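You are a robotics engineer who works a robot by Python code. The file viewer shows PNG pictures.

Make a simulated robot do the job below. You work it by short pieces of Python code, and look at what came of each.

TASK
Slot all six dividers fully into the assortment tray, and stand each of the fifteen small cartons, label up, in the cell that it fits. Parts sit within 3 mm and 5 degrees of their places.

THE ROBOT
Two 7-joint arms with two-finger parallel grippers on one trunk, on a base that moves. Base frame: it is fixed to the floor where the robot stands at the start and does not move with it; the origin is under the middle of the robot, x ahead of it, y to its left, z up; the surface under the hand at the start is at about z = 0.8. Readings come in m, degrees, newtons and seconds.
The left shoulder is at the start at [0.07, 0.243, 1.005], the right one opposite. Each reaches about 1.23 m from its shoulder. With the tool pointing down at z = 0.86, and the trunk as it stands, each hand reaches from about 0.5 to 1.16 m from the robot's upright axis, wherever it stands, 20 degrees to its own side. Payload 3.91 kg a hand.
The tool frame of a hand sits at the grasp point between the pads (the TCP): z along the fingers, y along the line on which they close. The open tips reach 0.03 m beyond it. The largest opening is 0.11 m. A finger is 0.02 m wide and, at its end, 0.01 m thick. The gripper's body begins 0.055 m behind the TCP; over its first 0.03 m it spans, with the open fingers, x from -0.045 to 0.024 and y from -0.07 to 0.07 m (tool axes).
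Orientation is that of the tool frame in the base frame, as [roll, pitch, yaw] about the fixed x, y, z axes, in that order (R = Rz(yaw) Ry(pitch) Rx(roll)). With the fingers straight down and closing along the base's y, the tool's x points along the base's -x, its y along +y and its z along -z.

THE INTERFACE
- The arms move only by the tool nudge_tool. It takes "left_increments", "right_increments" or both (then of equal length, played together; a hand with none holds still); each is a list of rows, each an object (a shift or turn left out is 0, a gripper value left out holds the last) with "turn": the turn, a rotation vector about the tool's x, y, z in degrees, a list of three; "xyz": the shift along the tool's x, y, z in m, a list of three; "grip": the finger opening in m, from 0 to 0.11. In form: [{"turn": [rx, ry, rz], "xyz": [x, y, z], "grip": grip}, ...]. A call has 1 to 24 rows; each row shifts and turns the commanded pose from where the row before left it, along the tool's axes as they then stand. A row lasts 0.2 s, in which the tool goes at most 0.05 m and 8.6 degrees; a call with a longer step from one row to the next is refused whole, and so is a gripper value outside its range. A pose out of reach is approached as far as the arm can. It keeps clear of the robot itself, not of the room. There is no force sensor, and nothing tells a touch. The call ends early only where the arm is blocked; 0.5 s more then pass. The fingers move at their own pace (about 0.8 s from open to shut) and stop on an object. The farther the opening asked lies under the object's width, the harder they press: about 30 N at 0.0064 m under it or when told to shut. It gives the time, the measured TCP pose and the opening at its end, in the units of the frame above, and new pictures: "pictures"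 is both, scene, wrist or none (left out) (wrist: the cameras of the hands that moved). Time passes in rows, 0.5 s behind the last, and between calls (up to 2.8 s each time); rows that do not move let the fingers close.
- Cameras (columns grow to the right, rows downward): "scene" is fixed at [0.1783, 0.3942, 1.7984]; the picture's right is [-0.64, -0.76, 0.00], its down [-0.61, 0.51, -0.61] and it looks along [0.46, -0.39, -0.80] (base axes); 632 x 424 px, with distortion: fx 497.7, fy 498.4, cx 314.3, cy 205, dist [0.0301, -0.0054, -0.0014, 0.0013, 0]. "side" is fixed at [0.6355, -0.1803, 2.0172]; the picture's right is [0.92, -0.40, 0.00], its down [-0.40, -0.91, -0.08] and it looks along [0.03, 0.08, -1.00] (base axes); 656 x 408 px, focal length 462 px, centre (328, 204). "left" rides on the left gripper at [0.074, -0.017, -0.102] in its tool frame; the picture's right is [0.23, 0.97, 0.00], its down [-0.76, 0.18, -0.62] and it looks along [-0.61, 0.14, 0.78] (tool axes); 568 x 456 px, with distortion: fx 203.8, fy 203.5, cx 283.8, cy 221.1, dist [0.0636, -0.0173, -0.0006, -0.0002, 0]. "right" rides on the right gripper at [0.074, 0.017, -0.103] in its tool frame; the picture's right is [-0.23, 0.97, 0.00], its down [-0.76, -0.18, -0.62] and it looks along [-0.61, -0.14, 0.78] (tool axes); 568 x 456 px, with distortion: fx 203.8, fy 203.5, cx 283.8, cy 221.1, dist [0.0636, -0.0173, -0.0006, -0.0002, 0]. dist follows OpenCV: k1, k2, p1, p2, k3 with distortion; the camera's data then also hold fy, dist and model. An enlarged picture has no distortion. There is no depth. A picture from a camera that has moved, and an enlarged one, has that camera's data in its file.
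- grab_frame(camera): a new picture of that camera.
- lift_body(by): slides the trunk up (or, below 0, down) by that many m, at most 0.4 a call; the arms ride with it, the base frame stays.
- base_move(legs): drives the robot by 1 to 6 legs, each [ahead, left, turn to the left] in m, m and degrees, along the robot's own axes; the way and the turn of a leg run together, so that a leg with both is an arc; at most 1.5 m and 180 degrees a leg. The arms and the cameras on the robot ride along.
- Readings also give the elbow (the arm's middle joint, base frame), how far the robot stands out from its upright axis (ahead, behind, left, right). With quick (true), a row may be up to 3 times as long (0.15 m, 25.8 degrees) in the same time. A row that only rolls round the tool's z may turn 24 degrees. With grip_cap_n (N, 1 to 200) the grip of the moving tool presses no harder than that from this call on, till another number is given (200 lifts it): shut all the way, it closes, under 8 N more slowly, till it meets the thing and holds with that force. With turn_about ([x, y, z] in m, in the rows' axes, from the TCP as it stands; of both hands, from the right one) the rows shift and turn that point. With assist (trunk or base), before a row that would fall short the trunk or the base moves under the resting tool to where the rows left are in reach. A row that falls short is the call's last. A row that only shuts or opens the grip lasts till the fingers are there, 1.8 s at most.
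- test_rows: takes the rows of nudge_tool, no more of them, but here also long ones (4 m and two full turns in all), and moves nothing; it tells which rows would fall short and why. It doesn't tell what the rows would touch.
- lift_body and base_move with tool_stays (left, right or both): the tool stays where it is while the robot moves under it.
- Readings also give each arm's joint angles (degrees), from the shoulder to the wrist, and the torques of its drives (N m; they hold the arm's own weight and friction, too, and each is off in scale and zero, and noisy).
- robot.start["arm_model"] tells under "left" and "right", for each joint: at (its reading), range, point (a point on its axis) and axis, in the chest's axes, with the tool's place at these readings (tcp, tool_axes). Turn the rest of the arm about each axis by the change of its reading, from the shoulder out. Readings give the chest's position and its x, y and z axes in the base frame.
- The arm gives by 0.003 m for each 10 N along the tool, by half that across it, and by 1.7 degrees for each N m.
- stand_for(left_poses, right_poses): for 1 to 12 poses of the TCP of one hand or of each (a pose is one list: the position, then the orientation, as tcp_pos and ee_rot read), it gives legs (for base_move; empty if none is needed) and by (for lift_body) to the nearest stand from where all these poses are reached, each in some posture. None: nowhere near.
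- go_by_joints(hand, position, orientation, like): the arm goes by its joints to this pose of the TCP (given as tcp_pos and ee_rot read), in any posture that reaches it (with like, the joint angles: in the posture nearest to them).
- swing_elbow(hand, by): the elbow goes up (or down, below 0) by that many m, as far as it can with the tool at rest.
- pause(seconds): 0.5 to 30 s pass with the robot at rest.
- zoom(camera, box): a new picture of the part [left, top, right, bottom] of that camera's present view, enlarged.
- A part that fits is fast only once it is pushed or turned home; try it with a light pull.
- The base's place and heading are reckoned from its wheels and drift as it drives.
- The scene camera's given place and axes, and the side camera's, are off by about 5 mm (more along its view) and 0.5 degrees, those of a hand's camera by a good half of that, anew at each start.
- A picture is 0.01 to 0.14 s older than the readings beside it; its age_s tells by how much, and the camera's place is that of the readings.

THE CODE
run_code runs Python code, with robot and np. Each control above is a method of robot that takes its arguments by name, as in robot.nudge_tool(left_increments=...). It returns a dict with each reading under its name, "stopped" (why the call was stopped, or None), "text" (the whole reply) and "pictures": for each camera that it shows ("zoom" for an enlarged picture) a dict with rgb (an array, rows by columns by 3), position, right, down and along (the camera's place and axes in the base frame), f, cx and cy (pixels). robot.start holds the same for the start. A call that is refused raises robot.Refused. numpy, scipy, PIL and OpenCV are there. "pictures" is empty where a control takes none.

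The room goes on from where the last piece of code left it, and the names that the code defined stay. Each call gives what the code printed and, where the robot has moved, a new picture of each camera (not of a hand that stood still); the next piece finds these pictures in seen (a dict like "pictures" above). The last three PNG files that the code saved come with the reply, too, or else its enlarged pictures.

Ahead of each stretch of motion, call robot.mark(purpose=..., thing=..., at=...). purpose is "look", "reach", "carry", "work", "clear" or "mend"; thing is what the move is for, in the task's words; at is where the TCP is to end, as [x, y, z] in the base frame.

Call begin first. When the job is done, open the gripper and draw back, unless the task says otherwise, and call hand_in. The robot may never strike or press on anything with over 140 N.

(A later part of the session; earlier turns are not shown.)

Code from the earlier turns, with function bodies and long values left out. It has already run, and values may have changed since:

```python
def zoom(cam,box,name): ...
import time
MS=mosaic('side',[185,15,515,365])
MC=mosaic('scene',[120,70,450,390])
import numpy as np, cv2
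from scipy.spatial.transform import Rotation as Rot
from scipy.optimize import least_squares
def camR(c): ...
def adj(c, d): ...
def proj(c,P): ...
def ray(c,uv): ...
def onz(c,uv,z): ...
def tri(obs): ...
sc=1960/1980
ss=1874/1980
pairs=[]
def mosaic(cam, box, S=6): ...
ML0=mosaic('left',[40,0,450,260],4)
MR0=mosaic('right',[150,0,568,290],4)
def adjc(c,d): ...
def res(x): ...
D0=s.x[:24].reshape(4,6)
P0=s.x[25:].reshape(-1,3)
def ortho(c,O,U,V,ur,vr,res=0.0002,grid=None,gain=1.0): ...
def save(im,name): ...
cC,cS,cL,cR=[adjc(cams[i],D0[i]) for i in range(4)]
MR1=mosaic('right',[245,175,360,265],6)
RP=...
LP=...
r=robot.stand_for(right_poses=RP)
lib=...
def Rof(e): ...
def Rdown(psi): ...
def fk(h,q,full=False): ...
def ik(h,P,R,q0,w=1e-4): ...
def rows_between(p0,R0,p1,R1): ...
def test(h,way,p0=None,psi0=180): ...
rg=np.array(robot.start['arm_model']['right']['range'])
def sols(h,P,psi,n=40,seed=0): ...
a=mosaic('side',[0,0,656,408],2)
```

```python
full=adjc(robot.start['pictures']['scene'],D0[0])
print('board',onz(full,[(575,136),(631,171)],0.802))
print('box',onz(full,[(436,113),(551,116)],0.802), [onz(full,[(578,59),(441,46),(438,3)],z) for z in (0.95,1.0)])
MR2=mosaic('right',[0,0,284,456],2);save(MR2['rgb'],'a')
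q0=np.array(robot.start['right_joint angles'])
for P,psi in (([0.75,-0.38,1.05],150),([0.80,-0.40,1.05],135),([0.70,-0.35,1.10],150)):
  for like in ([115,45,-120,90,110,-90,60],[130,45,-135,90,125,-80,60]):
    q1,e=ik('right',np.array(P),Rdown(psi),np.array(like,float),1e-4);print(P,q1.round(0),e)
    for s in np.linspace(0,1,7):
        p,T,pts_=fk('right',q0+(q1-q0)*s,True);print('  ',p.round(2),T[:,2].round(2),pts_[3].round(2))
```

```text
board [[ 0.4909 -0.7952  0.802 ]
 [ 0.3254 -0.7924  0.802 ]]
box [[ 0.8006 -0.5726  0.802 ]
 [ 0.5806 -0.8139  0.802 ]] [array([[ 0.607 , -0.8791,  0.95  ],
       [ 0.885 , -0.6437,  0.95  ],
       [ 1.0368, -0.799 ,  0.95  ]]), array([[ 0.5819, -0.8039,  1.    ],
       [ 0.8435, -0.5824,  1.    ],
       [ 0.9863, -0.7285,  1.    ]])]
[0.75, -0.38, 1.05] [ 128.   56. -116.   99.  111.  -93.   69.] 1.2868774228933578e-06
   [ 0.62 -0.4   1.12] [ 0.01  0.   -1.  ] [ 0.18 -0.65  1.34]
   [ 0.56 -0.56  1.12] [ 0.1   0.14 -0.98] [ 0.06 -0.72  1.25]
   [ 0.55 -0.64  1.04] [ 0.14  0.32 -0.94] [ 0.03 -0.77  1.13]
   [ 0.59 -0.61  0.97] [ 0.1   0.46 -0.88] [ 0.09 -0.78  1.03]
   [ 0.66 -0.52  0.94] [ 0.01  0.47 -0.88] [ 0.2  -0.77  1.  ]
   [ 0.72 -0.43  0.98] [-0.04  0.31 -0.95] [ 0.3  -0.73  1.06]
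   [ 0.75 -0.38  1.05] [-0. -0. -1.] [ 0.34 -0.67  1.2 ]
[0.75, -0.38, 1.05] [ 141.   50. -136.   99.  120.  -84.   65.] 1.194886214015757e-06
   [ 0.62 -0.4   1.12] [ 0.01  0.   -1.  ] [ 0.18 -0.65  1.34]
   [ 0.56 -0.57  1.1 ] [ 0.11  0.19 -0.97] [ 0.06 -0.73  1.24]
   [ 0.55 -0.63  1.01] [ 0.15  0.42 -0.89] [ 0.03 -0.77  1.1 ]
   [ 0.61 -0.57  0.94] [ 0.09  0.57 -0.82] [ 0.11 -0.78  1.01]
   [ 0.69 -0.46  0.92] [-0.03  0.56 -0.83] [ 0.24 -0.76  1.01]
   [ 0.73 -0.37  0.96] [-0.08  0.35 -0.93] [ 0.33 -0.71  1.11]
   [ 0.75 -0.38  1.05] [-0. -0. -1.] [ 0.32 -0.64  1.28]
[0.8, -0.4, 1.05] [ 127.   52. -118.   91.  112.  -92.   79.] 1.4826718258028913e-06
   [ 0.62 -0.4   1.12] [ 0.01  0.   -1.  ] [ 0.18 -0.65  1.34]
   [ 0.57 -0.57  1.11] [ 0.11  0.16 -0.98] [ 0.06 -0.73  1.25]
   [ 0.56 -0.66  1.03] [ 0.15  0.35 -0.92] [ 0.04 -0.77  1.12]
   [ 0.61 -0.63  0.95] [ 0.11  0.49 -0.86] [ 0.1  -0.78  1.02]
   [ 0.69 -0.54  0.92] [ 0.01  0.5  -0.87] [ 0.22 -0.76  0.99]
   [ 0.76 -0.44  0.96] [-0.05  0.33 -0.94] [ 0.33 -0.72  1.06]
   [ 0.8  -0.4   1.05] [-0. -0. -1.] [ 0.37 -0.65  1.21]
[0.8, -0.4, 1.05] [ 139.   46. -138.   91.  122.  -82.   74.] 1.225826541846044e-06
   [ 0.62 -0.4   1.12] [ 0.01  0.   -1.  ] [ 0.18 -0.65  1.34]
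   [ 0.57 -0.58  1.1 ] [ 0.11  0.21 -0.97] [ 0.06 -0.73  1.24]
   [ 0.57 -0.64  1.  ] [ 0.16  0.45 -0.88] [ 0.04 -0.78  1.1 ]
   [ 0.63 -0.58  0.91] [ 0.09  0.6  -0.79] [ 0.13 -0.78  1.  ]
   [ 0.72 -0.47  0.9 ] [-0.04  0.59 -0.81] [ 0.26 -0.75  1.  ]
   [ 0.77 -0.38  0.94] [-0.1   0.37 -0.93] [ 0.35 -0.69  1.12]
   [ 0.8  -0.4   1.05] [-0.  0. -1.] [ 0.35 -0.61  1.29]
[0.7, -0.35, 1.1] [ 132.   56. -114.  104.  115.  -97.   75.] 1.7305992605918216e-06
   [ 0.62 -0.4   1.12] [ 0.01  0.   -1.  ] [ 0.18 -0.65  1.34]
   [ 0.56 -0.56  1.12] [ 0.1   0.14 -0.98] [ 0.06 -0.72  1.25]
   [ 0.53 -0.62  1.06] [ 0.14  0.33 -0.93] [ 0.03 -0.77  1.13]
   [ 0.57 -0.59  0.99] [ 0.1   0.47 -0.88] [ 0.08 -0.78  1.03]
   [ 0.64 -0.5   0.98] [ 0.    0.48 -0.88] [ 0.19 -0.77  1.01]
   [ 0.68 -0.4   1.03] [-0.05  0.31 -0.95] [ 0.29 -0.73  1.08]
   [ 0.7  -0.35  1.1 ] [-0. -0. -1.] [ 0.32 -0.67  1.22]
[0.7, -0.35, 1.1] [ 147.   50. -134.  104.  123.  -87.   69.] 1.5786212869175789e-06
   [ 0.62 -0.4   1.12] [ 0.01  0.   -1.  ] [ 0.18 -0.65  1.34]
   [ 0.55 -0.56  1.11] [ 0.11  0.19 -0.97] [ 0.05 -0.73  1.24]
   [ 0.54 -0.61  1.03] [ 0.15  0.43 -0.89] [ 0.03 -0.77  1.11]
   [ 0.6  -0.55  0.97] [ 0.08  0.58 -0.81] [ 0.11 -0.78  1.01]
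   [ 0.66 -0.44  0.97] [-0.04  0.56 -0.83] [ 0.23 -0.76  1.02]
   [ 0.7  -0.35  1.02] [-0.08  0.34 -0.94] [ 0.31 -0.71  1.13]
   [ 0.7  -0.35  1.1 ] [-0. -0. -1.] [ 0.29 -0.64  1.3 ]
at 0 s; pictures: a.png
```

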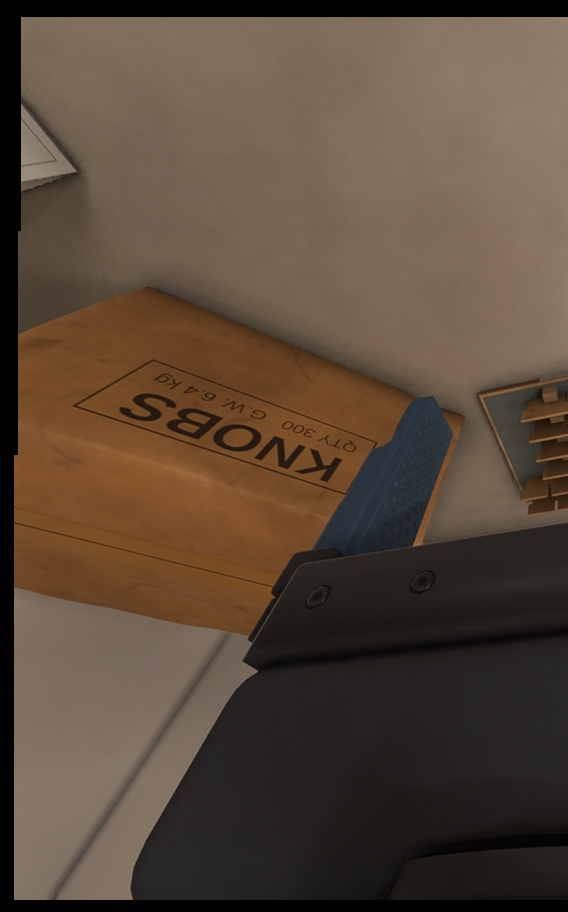

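```python
LIFT=0.18
for P,psi in (([0.78,-0.42,1.10],140),([0.75,-0.45,1.10],140),([0.80,-0.42,1.08],130),([0.72,-0.45,1.12],140)):
  for like in ([85,60,-70,90,85,-105,70],[100,55,-90,90,95,-100,70],[115,50,-110,90,105,-90,70]):
    P1=np.array(P)-[0,0,LIFT]
    q1,e=ik('right',P1,Rdown(psi),np.array(like,float),1e-4)
    ps=np.array([fk('right',q0+(q1-q0)*s)[0] for s in np.linspace(0,1,31)])
    el=np.array([fk('right',q0+(q1-q0)*s,True)[2][3] for s in np.linspace(0,1,31)])
    d=ps[-1]-ps[0];t=np.clip((ps-ps[0])@d/(d@d),0,1);dev=np.linalg.norm(ps-ps[0]-t[:,None]*d,axis=1).max()
    print(P,q1.round(0),'dev %.3f sink %.3f'%(dev,ps[-1,2]-ps[:,2].min()),'elbow min',(el[el[:,2].argmin()]+[0,0,LIFT]).round(2),'tcp ymin',(ps[ps[:,1].argmin()]+[0,0,LIFT]).round(2))
```

```text
[0.78, -0.42, 1.1] [  83.   59.  -70.   98.   89. -105.   78.] dev 0.282 sink 0.028 elbow min [ 0.25 -0.75  1.13] tcp ymin [ 0.57 -0.66  1.17]
[0.78, -0.42, 1.1] [ 98.  60. -90.  98.  95. -97.  78.] dev 0.285 sink 0.038 elbow min [ 0.2  -0.77  1.15] tcp ymin [ 0.57 -0.66  1.17]
[0.78, -0.42, 1.1] [ 115.   59. -112.   98.  102.  -88.   76.] dev 0.285 sink 0.054 elbow min [ 0.2  -0.77  1.17] tcp ymin [ 0.56 -0.66  1.16]
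[0.75, -0.45, 1.1] [  83.   64.  -70.  101.   90. -105.   77.] dev 0.264 sink 0.020 elbow min [ 0.24 -0.76  1.14] tcp ymin [ 0.56 -0.66  1.18]
[0.75, -0.45, 1.1] [ 99.  65. -90. 101.  95. -97.  77.] dev 0.270 sink 0.030 elbow min [ 0.2  -0.77  1.16] tcp ymin [ 0.55 -0.66  1.18]
[0.75, -0.45, 1.1] [ 116.   63. -112.  101.  101.  -89.   76.] dev 0.271 sink 0.045 elbow min [ 0.17 -0.78  1.17] tcp ymin [ 0.55 -0.66  1.17]
[0.8, -0.42, 1.08] [  82.   58.  -70.   95.   87. -104.   87.] dev 0.290 sink 0.027 elbow min [ 0.26 -0.75  1.12] tcp ymin [ 0.58 -0.67  1.16]
[0.8, -0.42, 1.08] [ 97.  59. -91.  95.  94. -95.  87.] dev 0.292 sink 0.037 elbow min [ 0.21 -0.76  1.15] tcp ymin [ 0.57 -0.67  1.16]
[0.8, -0.42, 1.08] [ 113.   57. -113.   95.  102.  -86.   85.] dev 0.290 sink 0.053 elbow min [ 0.21 -0.77  1.16] tcp ymin [ 0.57 -0.66  1.15]
[0.72, -0.45, 1.12] [  84.   66.  -69.  105.   92. -106.   79.] dev 0.250 sink 0.020 elbow min [ 0.22 -0.76  1.15] tcp ymin [ 0.55 -0.64  1.19]
[0.72, -0.45, 1.12] [100.  67. -89. 105.  97. -99.  78.] dev 0.258 sink 0.030 elbow min [ 0.18 -0.77  1.17] tcp ymin [ 0.54 -0.65  1.19]
[0.72, -0.45, 1.12] [ 118.   66. -112.  105.  102.  -91.   77.] dev 0.262 sink 0.044 elbow min [ 0.15 -0.78  1.18] tcp ymin [ 0.54 -0.65  1.18]
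at 0 s; pictures: none, as the robot has not moved
```

```python
def show(r,h=('left','right')):
    print('t',r['clock'],'stopped',r['stopped'])
    for k in h: print(k,r[k+'_tcp_pos'],r[k+'_ee_rot'],r[k+'_opening'],r[k+'_joint angles'],'elbow',r[k+'_elbow'])
    print('base',r['robot x, y, heading'],r['chest position'])
robot.mark(purpose='reach',thing='long divider',at=[0.94,-0.411,0.862])
r=robot.lift_body(by=0.18);show(r)
try:
    r=robot.go_by_joints(hand='right',position=[0.78,-0.42,1.10],orientation=[180,0,140],like=[100,60,-92,98,95,-97,78]);show(r)
except robot.Refused as e: print('refused',e)
```

```text
t 2.8 stopped None
left [0.8352, 0.2446, 1.2355] [179.9, -0.2, 180.0] 0.1098 [92.1, 40.1, -65.6, 89.2, 91.0, -115.6, 49.6] elbow [0.5038, 0.5643, 1.2152]
right [0.625, -0.3971, 1.2969] [179.9, -0.1, -180.0] 0.11 [-13.3, 129.0, 27.1, 112.1, 128.4, -83.8, 34.1] elbow [0.1841, -0.652, 1.5237]
base [-0.0019, 0.0009, 0.2] [0.01, -0.0029, 1.1844]
t 11.2 stopped None
left [0.8344, 0.2458, 1.237] [179.9, -0.1, 180.0] 0.1098 [92.0, 40.3, -65.6, 89.6, 91.1, -115.5, 49.8] elbow [0.5044, 0.568, 1.2179]
right [0.779, -0.4206, 1.1007] [179.6, -0.1, 140.3] 0.11 [96.6, 61.5, -86.6, 99.8, 94.5, -97.8, 78.4] elbow [0.3595, -0.7006, 1.2225]
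base [-0.0019, 0.0009, 0.2] [0.0124, -0.0018, 1.1861]
at 11 s; pictures: scene, right, left, side
```

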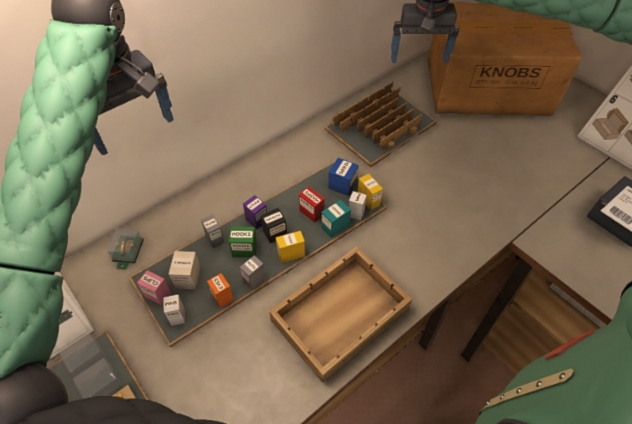

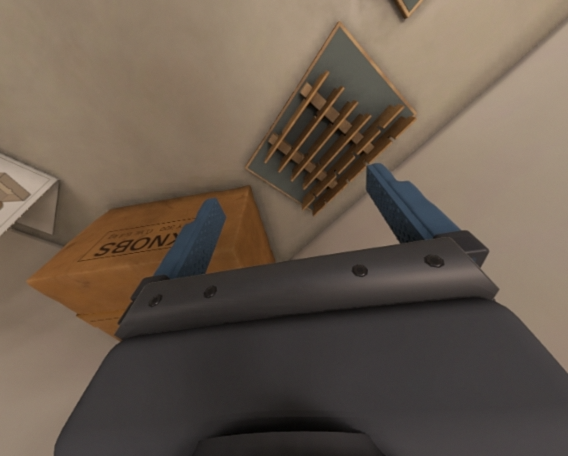

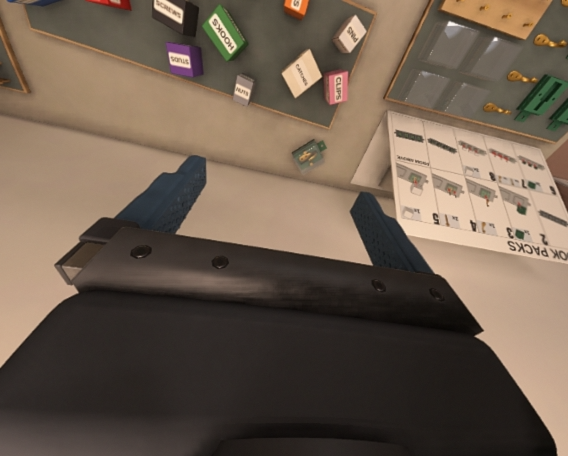

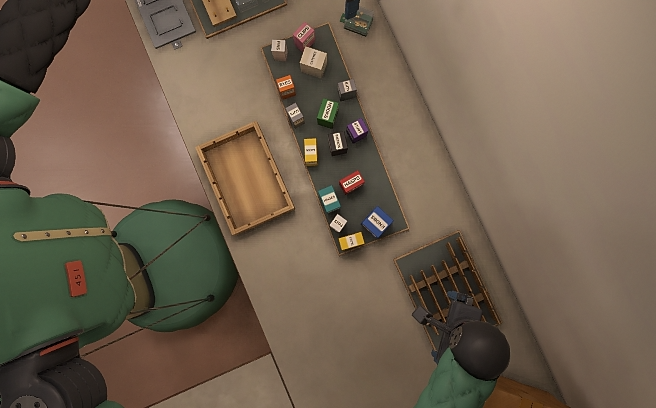

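```python
lib=r'''
def rz(a): c,s=np.cos(a),np.sin(a); return np.array([[c,-s,0],[s,c,0],[0,0,1.]])
def pose6(v): return np.array(v[:3]), rz(v[5])@Rot.from_rotvec([v[3],v[4],0]).as_matrix()
def rect(x0,x1,y0,y1,z): 
    p=[(x0,y0,z),(x1,y0,z),(x1,y1,z),(x0,y1,z)]; return [(p[i],p[(i+1)%4]) for i in range(4)]
# carton: local x = row size, local y = column size (text direction), origin at top centre
CT={'PINS_L':(0,0),'PINS_R':(0,0),'TACKS_L':(1,0),'TACKS_R':(1,0),'NUTS_N':(2,0),'NUTS_F':(2,0),'HASPS':(0,1),'KNOBS':(1,1),'HOOKS':(2,1),'EYES':(0,2),'HINGES':(1,2),'STUDS':(2,2),'CLIPS':(0,3),'CATCHES':(1,3),'SCREWS':(2,3)}
def shape(name,G):
    if name in CT:
        i,j=CT[name]; a=G['ca'][i]/2;b=G['cb'][j]/2;h=G['ch'][0]
        E=rect(-a,a,-b,b,0)+rect(-a,a,-b,b,-h)+[((x,y,0),(x,y,-h)) for x in(-a,a) for y in(-b,b)]
        B=[(-a,a,-b,b,-h,0)]
    elif name=='tray':
        W,L,w,l,dep,H,sw,sd=G['tray']; W/=2;L/=2;w/=2;l/=2;sw/=2
        sx=G['sx'];sy=G['sy']
        E=rect(-W,W,-L,L,0)+rect(-w,w,-l,l,-dep)+rect(-W,W,-L,L,-H)
        for s in(-1,1):
            e=[-l]+[q for y in sy for q in(y-sw,y+sw)]+[l]
            E+=[((s*w,e[k],0),(s*w,e[k+1],0)) for k in range(0,10,2)]
            for y in sy: E+=[((s*w,y+d,0),(s*(w+sd),y+d,0)) for d in(-sw,sw)]+[((s*(w+sd),y-sw,0),(s*(w+sd),y+sw,0))]
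            e=[-w]+[q for x in sx for q in(x-sw,x+sw)]+[w]
            E+=[((e[k],s*l,0),(e[k+1],s*l,0)) for k in range(0,6,2)]
            for x in sx: E+=[((x+d,s*l,0),(x+d,s*(l+sd),0)) for d in(-sw,sw)]+[((x-sw,s*(l+sd),0),(x+sw,s*(l+sd),0))]
        E+=[((x,y,0),(x,y,-H)) for x in(-W,W) for y in(-L,L)]
        B=[(-W,-w,-L,L,-H,0),(w,W,-L,L,-H,0),(-W,W,-L,-l,-H,0),(-W,W,l,L,-H,0),(-W,W,-L,L,-H,-dep)]
    elif name[0]=='D':
        # local x along the divider, origin at top centre
        t,h,h1,nw=G['div']; t/=2; nw/=2
        long=name in('D4','D5')
        L,l=(G['dl'] if long else G['ds'])/2
        E=[]
        ns=G['sy'] if long else G['sx']
        for s in(-t,t):
            if long:
                e=[-L]+[q for y in ns for q in(y-.004,y+.004)]+[L]
                E+=[((e[k],s,0),(e[k+1],s,0)) for k in range(0,10,2)]+[((-l,s,-h),(l,s,-h))]
                for y in ns: E+=[((y+d,s,-.004),(y+d,s,-h1)) for d in(-nw,nw)]
            else:
                e=[-l]+[q for y in ns for q in(y-.004,y+.004)]+[l]
                E+=[((e[k],s,-h),(e[k+1],s,-h)) for k in range(0,6,2)]+[((-L,s,0),(L,s,0))]
                for y in ns: E+=[((y+d,s,-h1),(y+d,s,-h+.004)) for d in(-nw,nw)]
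            for d in(-1,1): E+=[((d*L,s,0),(d*L,s,-h1+.003)),((d*l,s,-h1),(d*l,s,-h))]
        E+=[((d*L,-t,0),(d*L,t,0)) for d in(-1,1)]
        if long:
            e=[-L]+[q for y in ns for q in(y-nw,y+nw)]+[L]
            B=[(e[k],e[k+1],-t,t,-h1,0) for k in range(0,10,2)]+[(-l,l,-t,t,-h,-h1)]
        else:
            e=[-l]+[q for y in ns for q in(y-nw,y+nw)]+[l]
            B=[(e[k],e[k+1],-t,t,-h,-h1) for k in range(0,6,2)]+[(-L,L,-t,t,-h1,0)]
    elif name in('mat','rack'):
        W,L,b=G[name];W/=2;L/=2
        E=rect(-W+b,W-b,-L+b,L-b,0)
        B=[]
        if name=='rack': B=[(-W+.003,W-.003,s*.045-.008,s*.045+.008,0,.013) for s in(-1,1)]
    return np.array(E,float),np.array(B,float).reshape(-1,6)
def occluded(C,P,boxes,eps=0.00035):
    occ=np.zeros(len(P),bool)
    for (o,R,B) in boxes:
        if len(B)==0: continue
        c=(C-o)@R; d=(P-o)@R-c; d=np.where(np.abs(d)<1e-12,1e-12,d)
        for b in B:
            t0=(b[0::2]+eps-c)/d; t1=(b[1::2]-eps-c)/d
            tn=np.minimum(t0,t1).max(1); tf=np.maximum(t0,t1).min(1)
            occ|=(tn<tf)&(tf>0)&(tn<1)
    return occ
def hand_boxes(st,own=None):
    out=[]
    for h in('left','right'):
        p=np.array(st[h+'_tcp_pos']);R=Rof(st[h+'_ee_rot']);g=st[h+'_opening']/2
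        B=[(-.0125,.0125,g-.001,g+.013,-.01,.032),(-.0125,.0125,-g-.013,-g+.001,-.01,.032),(-.015,.015,g-.001,g+.021,-.06,.012),(-.015,.015,-g-.021,-g+.001,-.06,.012),(-.045,.026,-.072,.072,-.12,-.052)]
        if own!=h: B+=[(-.055,.055,-.055,.055,-.25,-.1),(0,.1,-.04,.04,-.14,-.08)]
        out.append((p,R,np.array(B)))
        if own!=h:
            w=p-R[:,2]*.19;e=np.array(st[h+'_elbow']);d=e-w;n=np.linalg.norm(d);d=d/n
            u=np.cross(d,[0,0,1.]);u/=np.linalg.norm(u)
            out.append((w,np.c_[d,u,np.cross(d,u)],np.array([(0,n,-.07,.07,-.07,.07)])))
    return out
def view_cam(v,G):
    c=v
    if v['cam'] in('left','right'):
        d=G[v['pk']]; p=np.array(v['st'][v['cam']+'_tcp_pos']); Rd=Rot.from_rotvec(d[:3]).as_matrix()
        c=dict(v); R=camR(v)@Rd.T; c['right'],c['down'],c['along']=R; c['position']=p+Rd@(v['position']-p)+d[3:]
    return adjc(c,G['c_'+v['cam']])
def measure(v,G,objs,rad,seg=0.012,only=None,thr=2.0):
    # objs: dict shape name -> pose key
    c=view_cam(v,G); img=v.get('sm')
    if img is None:
        img=v['sm']=cv2.GaussianBlur(np.log(v['rgb'].astype(np.float32)+25)*100,(0,0),1.0)
        v['ok']=cv2.erode((v['rgb'].max(2)>0).astype(np.uint8),np.ones((9,9)))
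    H,W=img.shape[:2]
    sh={n:shape(n,G) for n in objs}; ps={n:getpose(G,objs[n]) for n in objs}
    boxes=[(ps[n][0],ps[n][1],sh[n][1]) for n in objs]+hand_boxes(v['st'],v['cam'])
    M=[]
    for n in objs:
        if only is not None and n not in only: continue
        o,R=ps[n];E=sh[n][0]@R.T+o; S=[]
        for k,(a,b) in enumerate(E):
            Ln=np.linalg.norm(b-a); m=max(1,int(round(Ln/(seg if n not in('mat','rack') else .03)))); mg=min(0.2,0.0012/Ln)
            ts=np.linspace(mg,1-mg,m+1)
            S+=[(k,ts[i],ts[i+1]) for i in range(m)]
        S=np.array(S);K=S[:,0].astype(int)
        T=S[:,1:2]+(S[:,2:3]-S[:,1:2])*np.linspace(0,1,9)
        P=E[K,0][:,None]+T[...,None]*(E[K,1]-E[K,0])[:,None]
        dep=(P.reshape(-1,3)-c['position'])@np.array(c['along'])
        uv=proj(c,P.reshape(-1,3))
        ok=(dep>0.02)&(uv[:,0]>8)&(uv[:,0]<W-9)&(uv[:,1]>8)&(uv[:,1]<H-9)
        if not ok.any(): continue
        ok[ok]&=v['ok'][uv[ok,1].astype(int),uv[ok,0].astype(int)]>0
        ok[ok]&=~occluded(c['position'],P.reshape(-1,3)[ok],boxes)
        ok=ok.reshape(-1,9);uv=uv.reshape(-1,9,2);dep=dep.reshape(-1,9)
        for i in np.where(ok.all(1))[0]:
            d=uv[i,-1]-uv[i,0];ln=np.linalg.norm(d)
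            if ln<3: continue
            nr=np.array([-d[1],d[0]])/ln; pxm=c['f']/dep[i,4]
            r=max(1.5,rad*pxm); off=np.arange(-np.ceil(r)-1.5,np.ceil(r)+1.6,0.5)
            base=uv[i,0]+np.linspace(0,1,int(min(25,max(5,ln))))[:,None]*d
            Q=(base[:,None]+off[None,:,None]*nr).astype(np.float32)
            pr=cv2.remap(img,Q[...,0],Q[...,1],cv2.INTER_CUBIC,borderMode=cv2.BORDER_REPLICATE).mean(0)
            g=np.linalg.norm(pr[2:]-pr[:-2],axis=1);of=off[1:-1]
            pk=[j for j in range(1,len(g)-1) if g[j]>=g[j-1] and g[j]>g[j+1] and abs(of[j])<=r and g[j]>thr]
            if not pk: continue
            j=max(pk,key=lambda j:g[j]*np.exp(-0.5*(of[j]/(0.7*r))**2))
            o_=of[j]+0.5*0.5*(g[j-1]-g[j+1])/(g[j-1]-2*g[j]+g[j+1])
            sg=np.hypot(0.35,(0.00025 if n in CT else 0.00012)*pxm)*(1.5 if g[j]<2*thr else 1)
            M.append((n,K[i],T[i,4],(uv[i,0]+uv[i,-1])/2+o_*nr,sg,T[i,0],T[i,-1]))
    return M
def getpose(G,key):
    v=G[key]
    if len(v)==6: return pose6(v)
    z=G['z_'+key.split(':')[0]][0]
    return np.array([v[0],v[1],z]),rz(v[2])
def prep(M):
    out={}
    for n in set(m[0] for m in M):
        mm=[m for m in M if m[0]==n]
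        out[n]=(np.array([m[1] for m in mm]),np.array([m[5] for m in mm]),np.array([m[6] for m in mm]),np.array([m[3] for m in mm]),np.array([m[4] for m in mm]))
    return out
def vres(v,G,Mp,cache):
    c=view_cam(v,G);A=[];B=[];U=[];S=[]
    for n,(K,t0,t1,uv,sg) in Mp.items():
        key=(n,v['objs'][n])
        if key not in cache:
            o,R=getpose(G,key[1]);cache[key]=shape(n,G)[0]@R.T+o
        E=cache[key][K];d=E[:,1]-E[:,0];A.append(E[:,0]+t0[:,None]*d);B.append(E[:,0]+t1[:,None]*d);U.append(uv);S.append(sg)
    if not A: return np.zeros(0)
    a=proj(c,np.vstack(A));b=proj(c,np.vstack(B));d=b-a;q=np.vstack(U)-a
    return (d[:,0]*q[:,1]-d[:,1]*q[:,0])/np.linalg.norm(d,axis=1)/np.concatenate(S)
def fit(views,G,PRI,free,rads=(0.002,0.001,0.0006),only=None,verbose=True,its=3):
    idx={};n=0
    for k in free: idx[k]=slice(n,n+len(G[k]));n+=len(G[k])
    for rad in rads:
        Ms=[prep(measure(v,G,v['objs'],rad,only=only)) for v in views]
        def f(x):
            g=dict(G)
            for k in free: g[k]=x[idx[k]]
            cache={}
            return np.concatenate([vres(v,g,m,cache) for v,m in zip(views,Ms)])
        x=np.concatenate([G[k] for k in free]).astype(float)
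        mu=x.copy();sg=np.ones(n)*0.05
        for k in free:
            if k in PRI: mu[idx[k]]=PRI[k][0];sg[idx[k]]=PRI[k][1]
        r0=f(x);J=np.zeros((len(r0),n))
        for i in range(n):
            y=x.copy();y[i]+=1e-6;J[:,i]=(f(y)-r0)/1e-6
        dx=np.zeros(n)
        for it in range(25):
            r=r0+J@dx;cs=max(1.5,(rad/0.0003)*(0.85**it))
            w=1/(1+(r/cs)**2)
            Hh=J.T@(J*w[:,None])+np.diag(1/sg**2)
            dx=np.linalg.solve(Hh,-J.T@(w*r0)+(mu-x)/sg**2)
        x=x+dx
        for k in free: G[k]=x[idx[k]].copy()
    r=f(x);Cv=np.linalg.inv(Hh);SD={k:np.sqrt(np.diag(Cv))[idx[k]] for k in free}
    if verbose:
        i=0
        for v,m in zip(views,Ms):
            k=sum(len(q[0]) for q in m.values());rr=r[i:i+k];i+=k
            if k: print(v['name'],k,'med %.2f inl %.2f'%(np.median(np.abs(rr)),np.mean(np.abs(rr)<2)),end=' | ')
        print()
    return SD
def overlay(v,G,name=None,only=None,gain=1.3,crop=None,sc=1):
    c=view_cam(v,G);im=np.clip(v['rgb']*gain,0,255).astype(np.uint8).copy();objs=v['objs']
    if sc!=1: im=cv2.resize(im,None,fx=sc,fy=sc,interpolation=cv2.INTER_CUBIC)
    sh={n:shape(n,G) for n in objs}; ps={n:getpose(G,objs[n]) for n in objs}
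    boxes=[(ps[n][0],ps[n][1],sh[n][1]) for n in objs]+hand_boxes(v['st'],v['cam'])
    for n in objs:
        if only is not None and n not in only: continue
        o,R=ps[n];E=sh[n][0]@R.T+o
        P=np.vstack([a+np.linspace(0,1,max(3,int(np.linalg.norm(b-a)/0.0015)))[:,None]*(b-a) for a,b in E])
        P=P[((P-c['position'])@np.array(c['along']))>0.02]
        if not len(P): continue
        P=P[~occluded(c['position'],P,boxes)]
        if not len(P): continue
        uv=np.round((proj(c,P)+.5)*sc-.5).astype(int);k=(uv[:,0]>=0)&(uv[:,0]<im.shape[1])&(uv[:,1]>=0)&(uv[:,1]<im.shape[0])
        im[uv[k,1],uv[k,0]]=(0,255,255)
    if crop is not None: im=im[crop[1]*sc:crop[3]*sc,crop[0]*sc:crop[2]*sc]
    if name: save(im,name)
    return im
'''
open('lib1.py','a').write(lib); exec(lib)
def strip(r): return {k:v for k,v in r.items() if k not in('pictures','text','arm_model')}
ST=strip(r);ST0=strip(robot.start)
MR3=mosaic('right',[235,0,435,225],4); ML3=mosaic('left',[0,0,400,150],4)
G={'ca':np.array([.033,.0568,.0406]),'cb':np.array([.029,.0528,.0368,.0442]),'ch':np.array([.0627]),
 'tray':np.array([.1704,.2458,.1484,.224,.039,.045,.0066,.0055]),'sx':np.array([-.0358,.0281]),'sy':np.array([-.0777,-.0258,.0181,.0778]),
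 'div':np.array([.0033,.039,.0195,.004]),'dl':np.array([.233,.2215]),'ds':np.array([.157,.146]),
 'z_c':np.array([.8774]),'z_t':np.array([.8462]),'z_d':np.array([.854]),'z_m':np.array([.8145]),
 'c_scene':D0[0].copy(),'c_side':D0[1].copy(),'c_left':D0[2].copy(),'c_right':D0[3].copy()}
OB={}
for k,(i,j) in CT.items():
    Q=P0[[n for n,p in enumerate(pairs) if p[0]==k]][:,:2]
    if len(Q)==3:
        dd=[(np.linalg.norm(Q[a]-Q[b]),a,b) for a in range(3) for b in range(a)];_,a,b=max(dd);cc=3-a-b
        Q=np.array([Q[a],Q[cc],Q[b],Q[a]+Q[b]-Q[cc]])
    e1=(Q[1]-Q[0]+Q[2]-Q[3])/2;e2=(Q[2]-Q[1]+Q[3]-Q[0])/2
    if abs(np.linalg.norm(e1)-G['ca'][i])+abs(np.linalg.norm(e2)-G['cb'][j])>abs(np.linalg.norm(e2)-G['ca'][i])+abs(np.linalg.norm(e1)-G['cb'][j]): e1=e2
    yw=np.arctan2(e1[1],e1[0]);yw=(yw+np.pi/2)%np.pi-np.pi/2
    G['c:'+k]=np.r_[Q.mean(0),yw];OB[k]='c:'+k
G['t:0']=np.array([.5035,.0605,.006]);OB['tray']='t:0'
for i,(x,y,s) in enumerate([(.7902,-.4115,-1),(.8202,-.4115,1),(.8498,-.4113,-1),(.88,-.4112,-1),(.9098,-.4122,-1),(.9397,-.4107,-1)]):
    G['d:%d'%i]=np.array([x,y,s*np.pi/2+.008]);OB['D%d'%i]='d:%d'%i
VW=[];PRI={}
def addview(m,cam,st,name,objs,pk=None):
    m['cam']=cam;m['st']=st;m['name']=name;m['objs']=dict(objs)
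    if not m.get('half'): m['cx']-=.5;m['cy']-=.5;m['half']=True
    if cam in('left','right'):
        m['pk']=pk or 'p_%s_%s'%(cam,st['clock'])
        if m['pk'] not in G: G[m['pk']]=np.zeros(6);PRI[m['pk']]=(np.zeros(6),np.array([.0015]*3+[.0005]*3))
    return m
for m,cam,st,name in((MC,'scene',ST0,'MC'),(MS,'side',ST0,'MS'),(ML0,'left',ST0,'ML0'),(MR0,'right',ST0,'MR0'),(MR1,'right',ST0,'MR1'),(MR3,'right',ST,'MR3'),(ML3,'left',ST,'ML3')):
    VW.append(addview(m,cam,st,name,OB))
for k in('scene','side'): PRI['c_'+k]=(np.zeros(6),np.array([.005]*3+[.003,.003,.006]))
for k in('left','right'): PRI['c_'+k]=(np.zeros(6),np.array([.003]*3+[.0017]*3))
overlay(MC,G,'a',crop=(1150,40,1980,950));overlay(MR3,G,'b');overlay(MC,G,'c',crop=(850,1000,1800,1900))
```

```text
at 11 s; pictures: a.png, b.png, c.png
```

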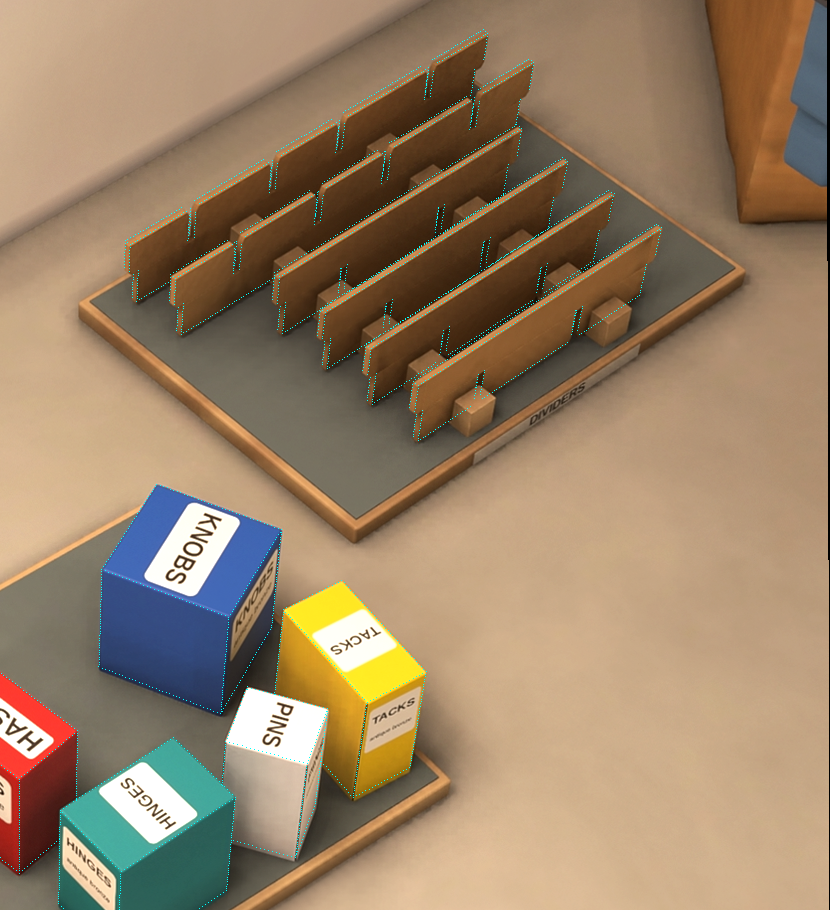

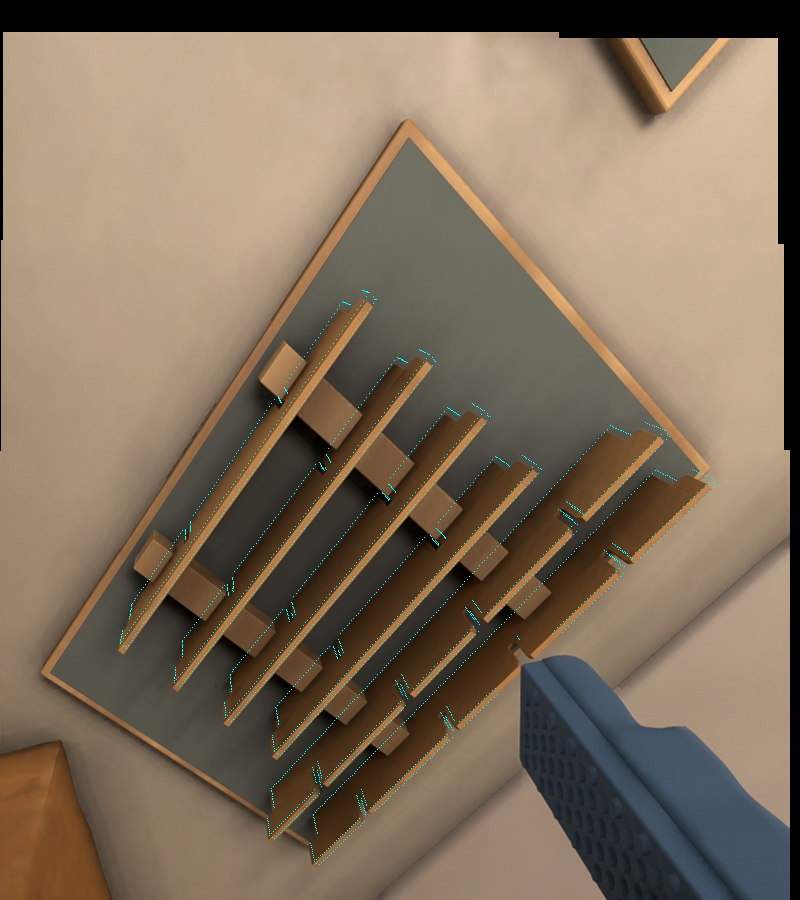

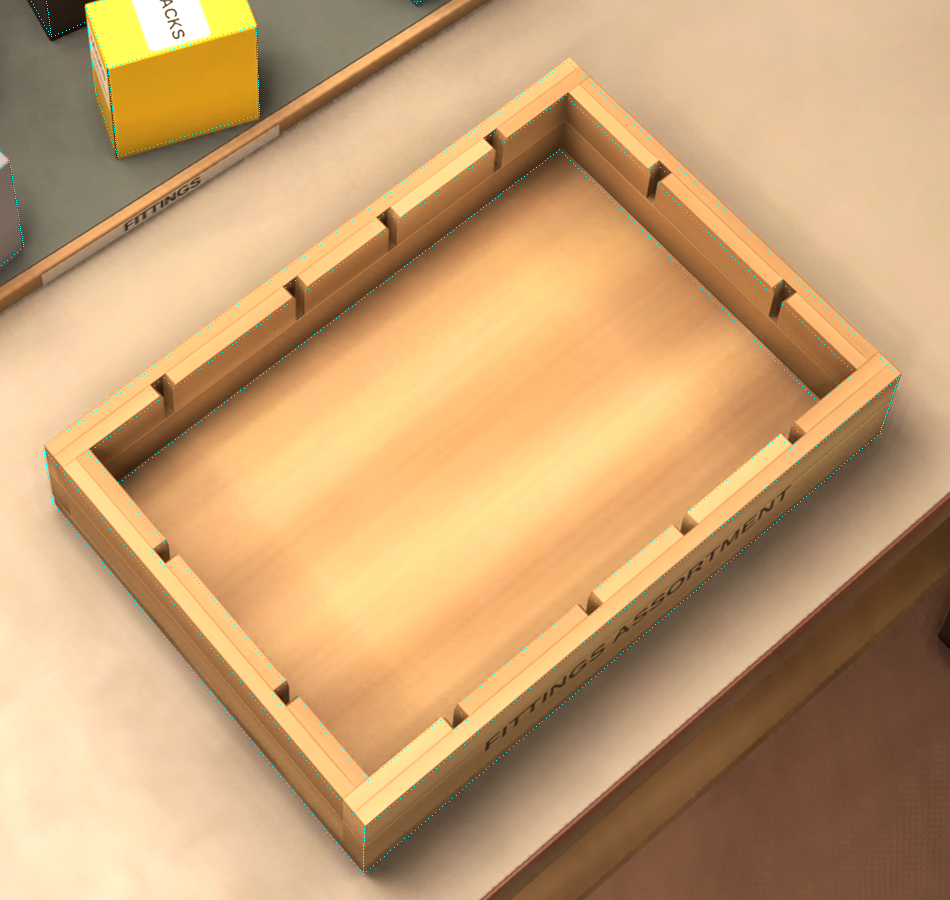

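```python
lib=r'''
def coarse(v,G,key,only=None,R=0.004,step=0.0005):
    # shift the view (pose noise key) or object sideways to the best edge score
    c=view_cam(v,G);g=cv2.GaussianBlur(np.log(v['rgb'].astype(np.float32)+25)*100,(0,0),1.5)
    gx=cv2.Sobel(g,cv2.CV_32F,1,0)/8;gy=cv2.Sobel(g,cv2.CV_32F,0,1)/8
    objs=v['objs'];sh={n:shape(n,G) for n in objs}; ps={n:getpose(G,objs[n]) for n in objs}
    boxes=[(ps[n][0],ps[n][1],sh[n][1]) for n in objs]+hand_boxes(v['st'],v['cam'])
    P=[];T=[]
    for n in objs:
        if only is not None and n not in only: continue
        o,Rr=ps[n]
        for a,b in sh[n][0]@Rr.T+o:
            L=np.linalg.norm(b-a);m=int(np.clip(L/0.002,3,20));P+=list(a+np.linspace(.1,.9,m)[:,None]*(b-a));T+=[(b-a)/L]*m
    P=np.array(P);T=np.array(T);k=((P-c['position'])@np.array(c['along']))>0.02;P=P[k];T=T[k]
    k=~occluded(c['position'],P,boxes);P=P[k];T=T[k];H,W=g.shape[:2]
    uv=proj(c,P);k=(uv[:,0]>20)&(uv[:,0]<W-20)&(uv[:,1]>20)&(uv[:,1]<H-20);P=P[k];T=T[k];uv=uv[k]
    d=proj(c,P+T*1e-4)-uv;nr=np.c_[-d[:,1],d[:,0]]/np.linalg.norm(d,axis=1)[:,None]
    best=(-1,None)
    for dx in np.arange(-R,R+1e-9,step):
        for dy in np.arange(-R,R+1e-9,step):
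            q=proj(c,P+[dx,dy,0]).astype(np.float32)
            a=cv2.remap(gx,q[None,:,0],q[None,:,1],cv2.INTER_LINEAR)[0];b=cv2.remap(gy,q[None,:,0],q[None,:,1],cv2.INTER_LINEAR)[0]
            s=np.sqrt(np.linalg.norm(a*nr[:,:1]+b*nr[:,1:],axis=1)).mean()
            if s>best[0]: best=(s,np.array([dx,dy,0]))
    if key.startswith('p_'): G[key]=G[key]-np.r_[0,0,0,best[1]]
    else: G[key]=G[key].copy();G[key][:2]+=best[1][:2]
    return best
'''
open('lib1.py','a').write(lib); exec(lib)
G['rack']=np.array([.1885,.258,.004]);G['m:r']=np.array([.8655,-.412,.008]);OB['rack']='m:r'
for v in VW: v['objs']=dict(OB)
SH=['ca','cb','ch','tray','sx','sy','div','dl','ds','z_c','z_t','z_d','z_m','rack']
for k in SH: PRI[k]=(G[k].copy(),np.ones(len(G[k]))*(0.001 if k[0]!='z' else 0.02))
free=SH+list(OB.values())+['c_scene','c_side','c_left','c_right']
t=time.time()
SD=fit(VW[:5],G,PRI,free+['p_left_0.0','p_right_0.0'],rads=(0.002,0.001));print(time.time()-t)
print(coarse(MR3,G,MR3['pk'],R=0.005),coarse(ML3,G,ML3['pk'],R=0.005))
PK=[k for k in G if k.startswith('p_')]
SD=fit(VW,G,PRI,free+PK,rads=(0.0012,0.0008,0.0008))
for k in free+PK: print(k,G[k]*1000,(SD[k]*1000).round(2))
overlay(MR3,G,'b');
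```

```text
MC 1003 med 0.35 inl 0.96 | MS 1020 med 0.34 inl 0.97 | ML0 190 med 0.53 inl 0.97 | MR0 394 med 0.38 inl 0.97 | MR1 197 med 0.32 inl 0.98 | 
3.5572049617767334
(np.float64(3.4958324040629614), array([ 0.0015, -0.0025,  0.    ])) (np.float64(3.2397926227659624), array([-0.0005,  0.0005,  0.    ]))
MC 1000 med 0.32 inl 0.97 | MS 1014 med 0.35 inl 0.98 | ML0 190 med 0.47 inl 0.97 | MR0 419 med 0.36 inl 0.96 | MR1 226 med 0.31 inl 0.96 | MR3 319 med 0.19 inl 0.98 | ML3 258 med 0.62 inl 0.95 | 
ca [33.2456 57.1464 41.253 ] [0.06 0.08 0.06]
cb [29.3694 53.1789 37.2685 45.283 ] [0.05 0.08 0.07 0.08]
ch [64.6815] [0.11]
tray [170.0553 245.532  148.2842 224.0311  39.8504  46.997    6.7085   5.5043] [0.21 0.3  0.19 0.28 0.11 0.16 0.06 0.04]
sx [-35.8805  27.8476] [0.07 0.05]
sy [-77.7467 -25.949   17.8902  77.5607] [0.11 0.06 0.06 0.11]
div [ 3.1203 39.1116 19.5     4.0242] [0.02 0.07 1.   0.05]
dl [233.5718 222.2424] [0.3  0.29]
ds [158.0192 146.7308] [0.2  0.19]
z_c [877.8535] [1.24]
z_t [850.2677] [1.25]
z_d [853.7432] [1.25]
z_m [811.3897] [1.28]
rack [188.4749 258.2159   3.6183] [0.67 0.67 0.35]
c:PINS_L [ 715.3551  330.9243 -465.1612] [1.17 1.13 2.69]
c:PINS_R [ 674.1575 -143.4915  539.851 ] [0.81 0.81 3.74]
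c:TACKS_L [ 683.8403   51.3586 1203.2488] [0.92 0.91 2.53]
c:TACKS_R [ 686.1971 -196.2923 -137.3302] [0.8  0.79 2.68]
c:NUTS_N [  684.1837   155.0507 -1476.7922] [1.01 0.98 3.59]
c:NUTS_F [ 832.7435  163.6473 -145.7862] [1.03 1.02 2.5 ]
c:HASPS [  746.7745   -62.0309 -1458.5452] [0.86 0.85 2.39]
c:KNOBS [ 764.2188 -179.005   415.6334] [0.81 0.81 2.29]
c:HOOKS [ 763.367   126.2704 -708.2767] [0.99 0.97 2.06]
c:EYES [ 692.2944  233.3354 1484.176 ] [1.08 1.04 3.11]
c:HINGES [ 677.9309  -79.1298 1548.6102] [0.84 0.83 2.19]
c:STUDS [814.0121  54.965   94.4477] [0.94 0.94 2.29]
c:CLIPS [  787.8213   337.8143 -1147.642 ] [1.18 1.15 2.74]
c:CATCHES [ 783.6086  265.517  -738.3633] [1.11 1.08 2.11]
c:SCREWS [ 754.8408   44.4923 -208.857 ] [0.92 0.91 2.33]
t:0 [502.7599  59.7409   3.766 ] [0.95 0.93 1.36]
d:0 [  789.5578  -412.9743 -1564.9211] [0.8 0.8 1.4]
d:1 [ 819.3462 -412.8255 1576.5601] [0.81 0.81 1.4 ]
d:2 [  849.1751  -412.6195 -1565.1225] [0.82 0.83 1.41]
d:3 [  878.9943  -412.4395 -1565.2979] [0.83 0.84 1.41]
d:4 [  909.0566  -413.7541 -1562.7829] [0.84 0.86 1.37]
d:5 [  938.6229  -412.1406 -1565.4267] [0.86 0.88 1.38]
m:r [ 864.1424 -412.64      5.9262] [0.83 0.84 1.41]
c_scene [-1.6462  6.6539  6.3146 -3.4922 -0.7072  1.0064] [0.3  0.84 1.09 1.39 1.08 1.58]
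c_side [-1.1807  5.5982 -1.7084  1.5983 -0.1823  4.4688] [0.4  0.38 1.35 0.88 0.93 1.47]
c_left [ 3.2532 -0.7002  0.7196 -1.5199 -0.3407  0.4181] [1.14 1.32 1.4  1.08 1.1  1.14]
c_right [-2.7412  0.8891 -0.8583 -2.248  -2.0957 -2.6764] [1.08 1.3  1.39 0.79 0.95 1.05]
p_left_0.0 [ 1.2573 -0.285   0.9013 -0.146  -0.1621  0.5984] [1.11 1.12 1.02 0.38 0.37 0.38]
p_right_0.0 [-0.0955 -0.4298 -0.1797  0.0455 -0.2598 -0.3726] [1.05 1.06 1.02 0.45 0.45 0.36]
p_right_11.2 [ 0.8156  0.4423  0.0086 -0.1968  0.337   0.4427] [1.09 1.07 1.03 0.45 0.45 0.36]
p_left_11.2 [-0.9197 -0.5092 -0.5639  0.1757  0.0344 -0.6451] [1.08 1.11 1.02 0.38 0.37 0.38]
at 11 s; pictures: b.png
```

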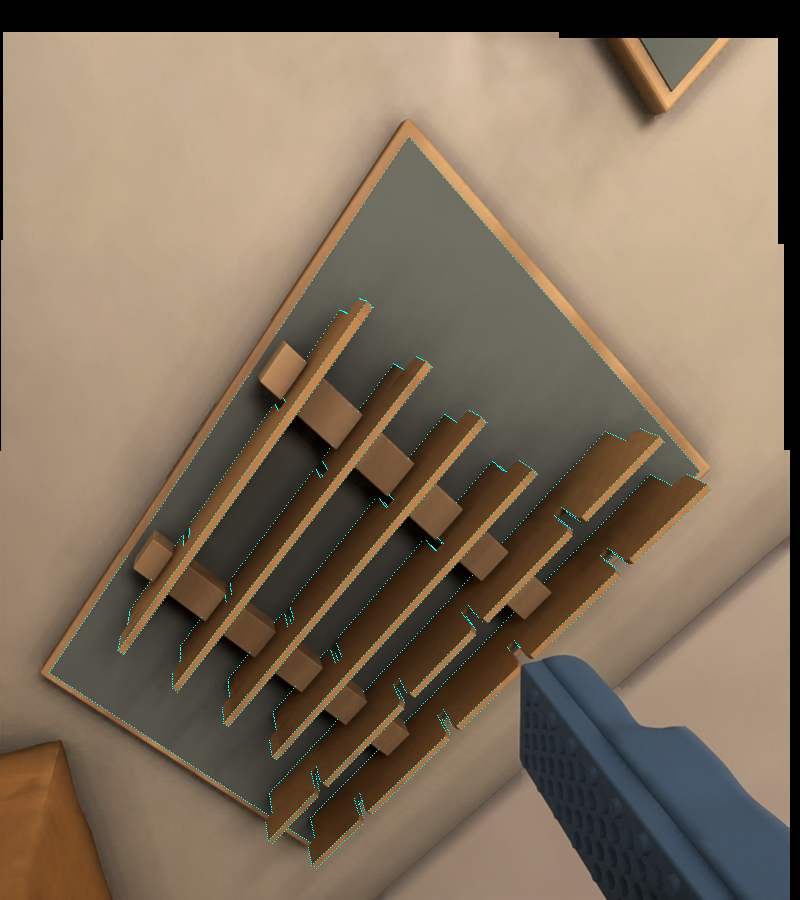

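```python
MH=mosaic('scene',[375,0,480,70],6);addview(MH,'scene',ST,'MH',OB)
MHL=mosaic('scene',[75,0,180,165],6);addview(MHL,'scene',ST,'MHL',OB)
c=view_cam(MH,G);p=np.array(ST['right_tcp_pos']);R=Rof(ST['right_ee_rot'])
a=ortho(c,p+R[:,0]*0.01,-R[:,1],-R[:,2],(-.09,.09),(-.04,.14),0.0002,0.01,1.5)
save(a,'a')
c=view_cam(MHL,G);p=np.array(ST['left_tcp_pos']);R=Rof(ST['left_ee_rot'])
a=ortho(c,p+R[:,0]*0.01,-R[:,1],-R[:,2],(-.1,.1),(-.04,.2),0.00025,0.01,1.5)
save(a,'b')
print(onz(view_cam(MS,G),np.array([(1133,0),(1874,1590)])/ss,0.8033),onz(view_cam(MC,G),np.array([(1620,8),(440,688)])/sc,0.8033))
```

```text
[[ 1.0186  0.3274  0.8033]
 [ 1.0198 -0.4926  0.8033]] [[ 1.0171 -0.6163  0.8033]
 [ 1.0135  0.1131  0.8033]]
at 11 s; pictures: a.png, b.png
```

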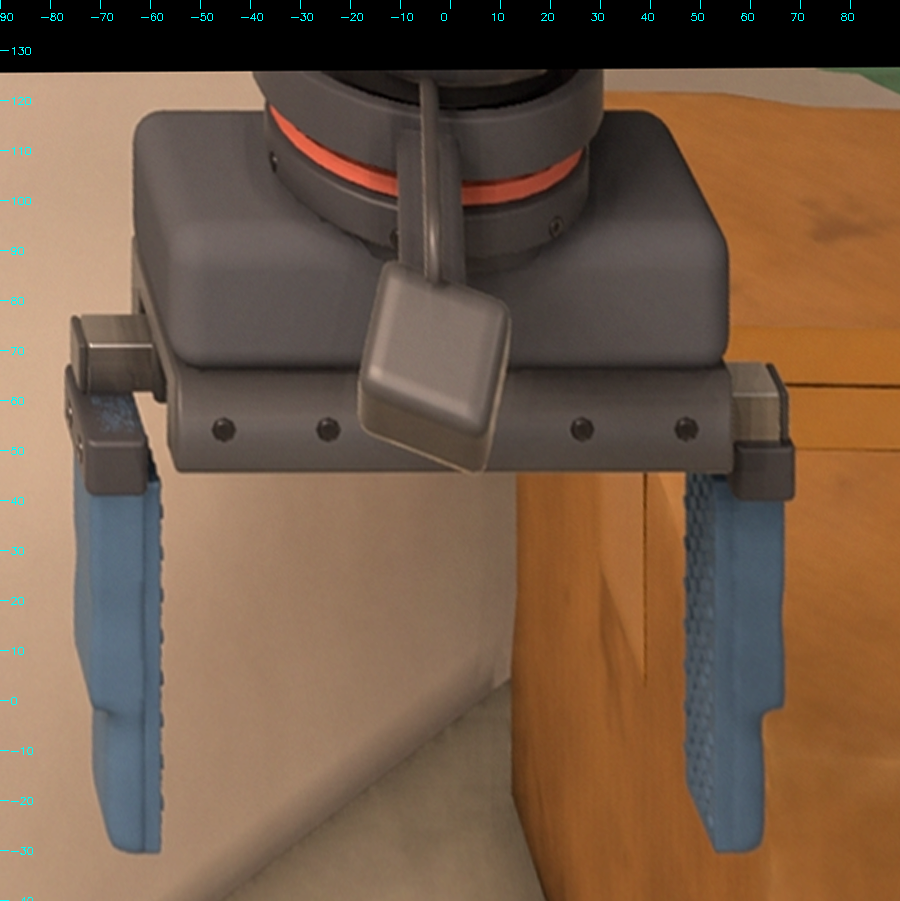

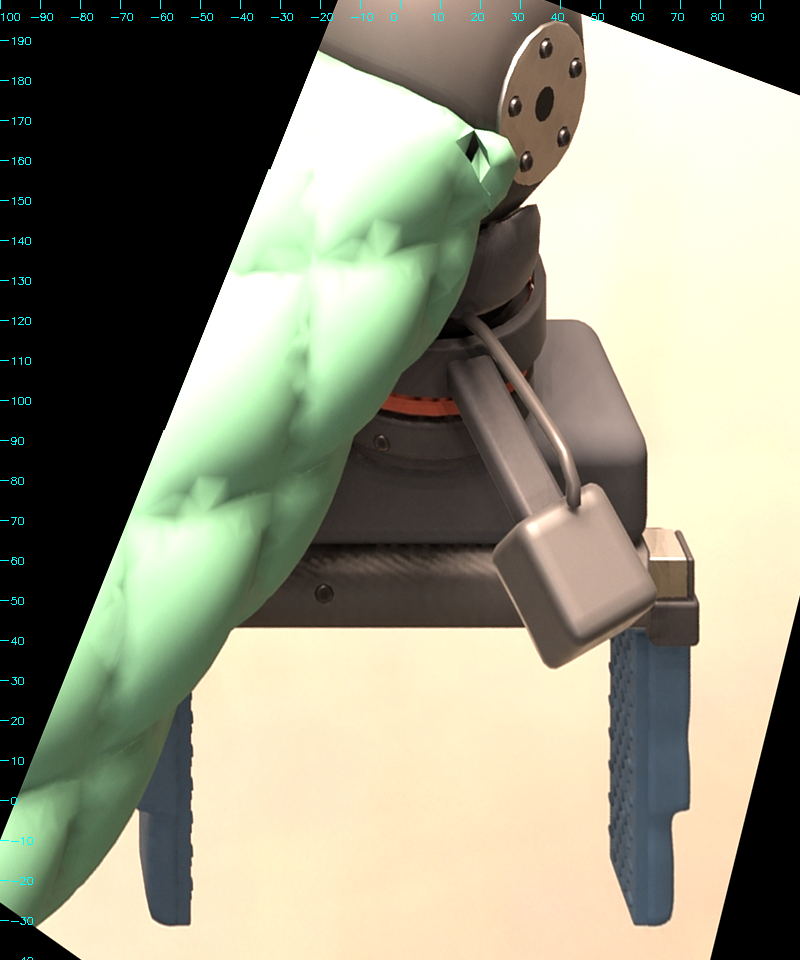

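```python
def tipuv(v,h,st=None):
    st=st or v['st'];d=G.get('p_%s_%s'%(h,st['clock']),np.zeros(6));c=view_cam(v,G)
    p=np.array(st[h+'_tcp_pos'])+d[3:];R=Rot.from_rotvec(d[:3]).as_matrix()@Rof(st[h+'_ee_rot']);g=st[h+'_opening']/2
    P=np.array([(x,y,z) for y in(-g,g) for x,z in((.01,-.02),(.01,.03),(-.01,.03),(-.01,-.02))])
    return proj(c,P@R.T+p)
ims=[]
for v,h in((MR0,'right'),(ML0,'left'),(MH,'right'),(MHL,'left'),(MS,'right'),(MS,'left'),(MC,'right'),(MC,'left')):
    uv=tipuv(v,h);row=[]
    for k in(0,4):
        cx,cy=uv[k+1:k+3].mean(0);S=2 if v['cam']==h else 4;w=200/S
        M=np.array([[S,0,-(cx-w)*S],[0,S,-(cy-w)*S]])
        im=np.clip(cv2.warpAffine(v['rgb'],M,(400,400),flags=cv2.INTER_CUBIC)*1.7,0,255).astype(np.uint8)
        q=(uv[k:k+4]-[cx-w,cy-w])*S
        cv2.polylines(im,[np.round(q*16).astype(np.int32)],False,(255,255,0),1,cv2.LINE_AA,4);row.append(im)
    ims.append(np.hstack(row))
save(np.vstack([np.hstack(ims[i:i+2]) for i in range(0,8,2)]),'a')
```

```text
at 11 s; pictures: a.png
```

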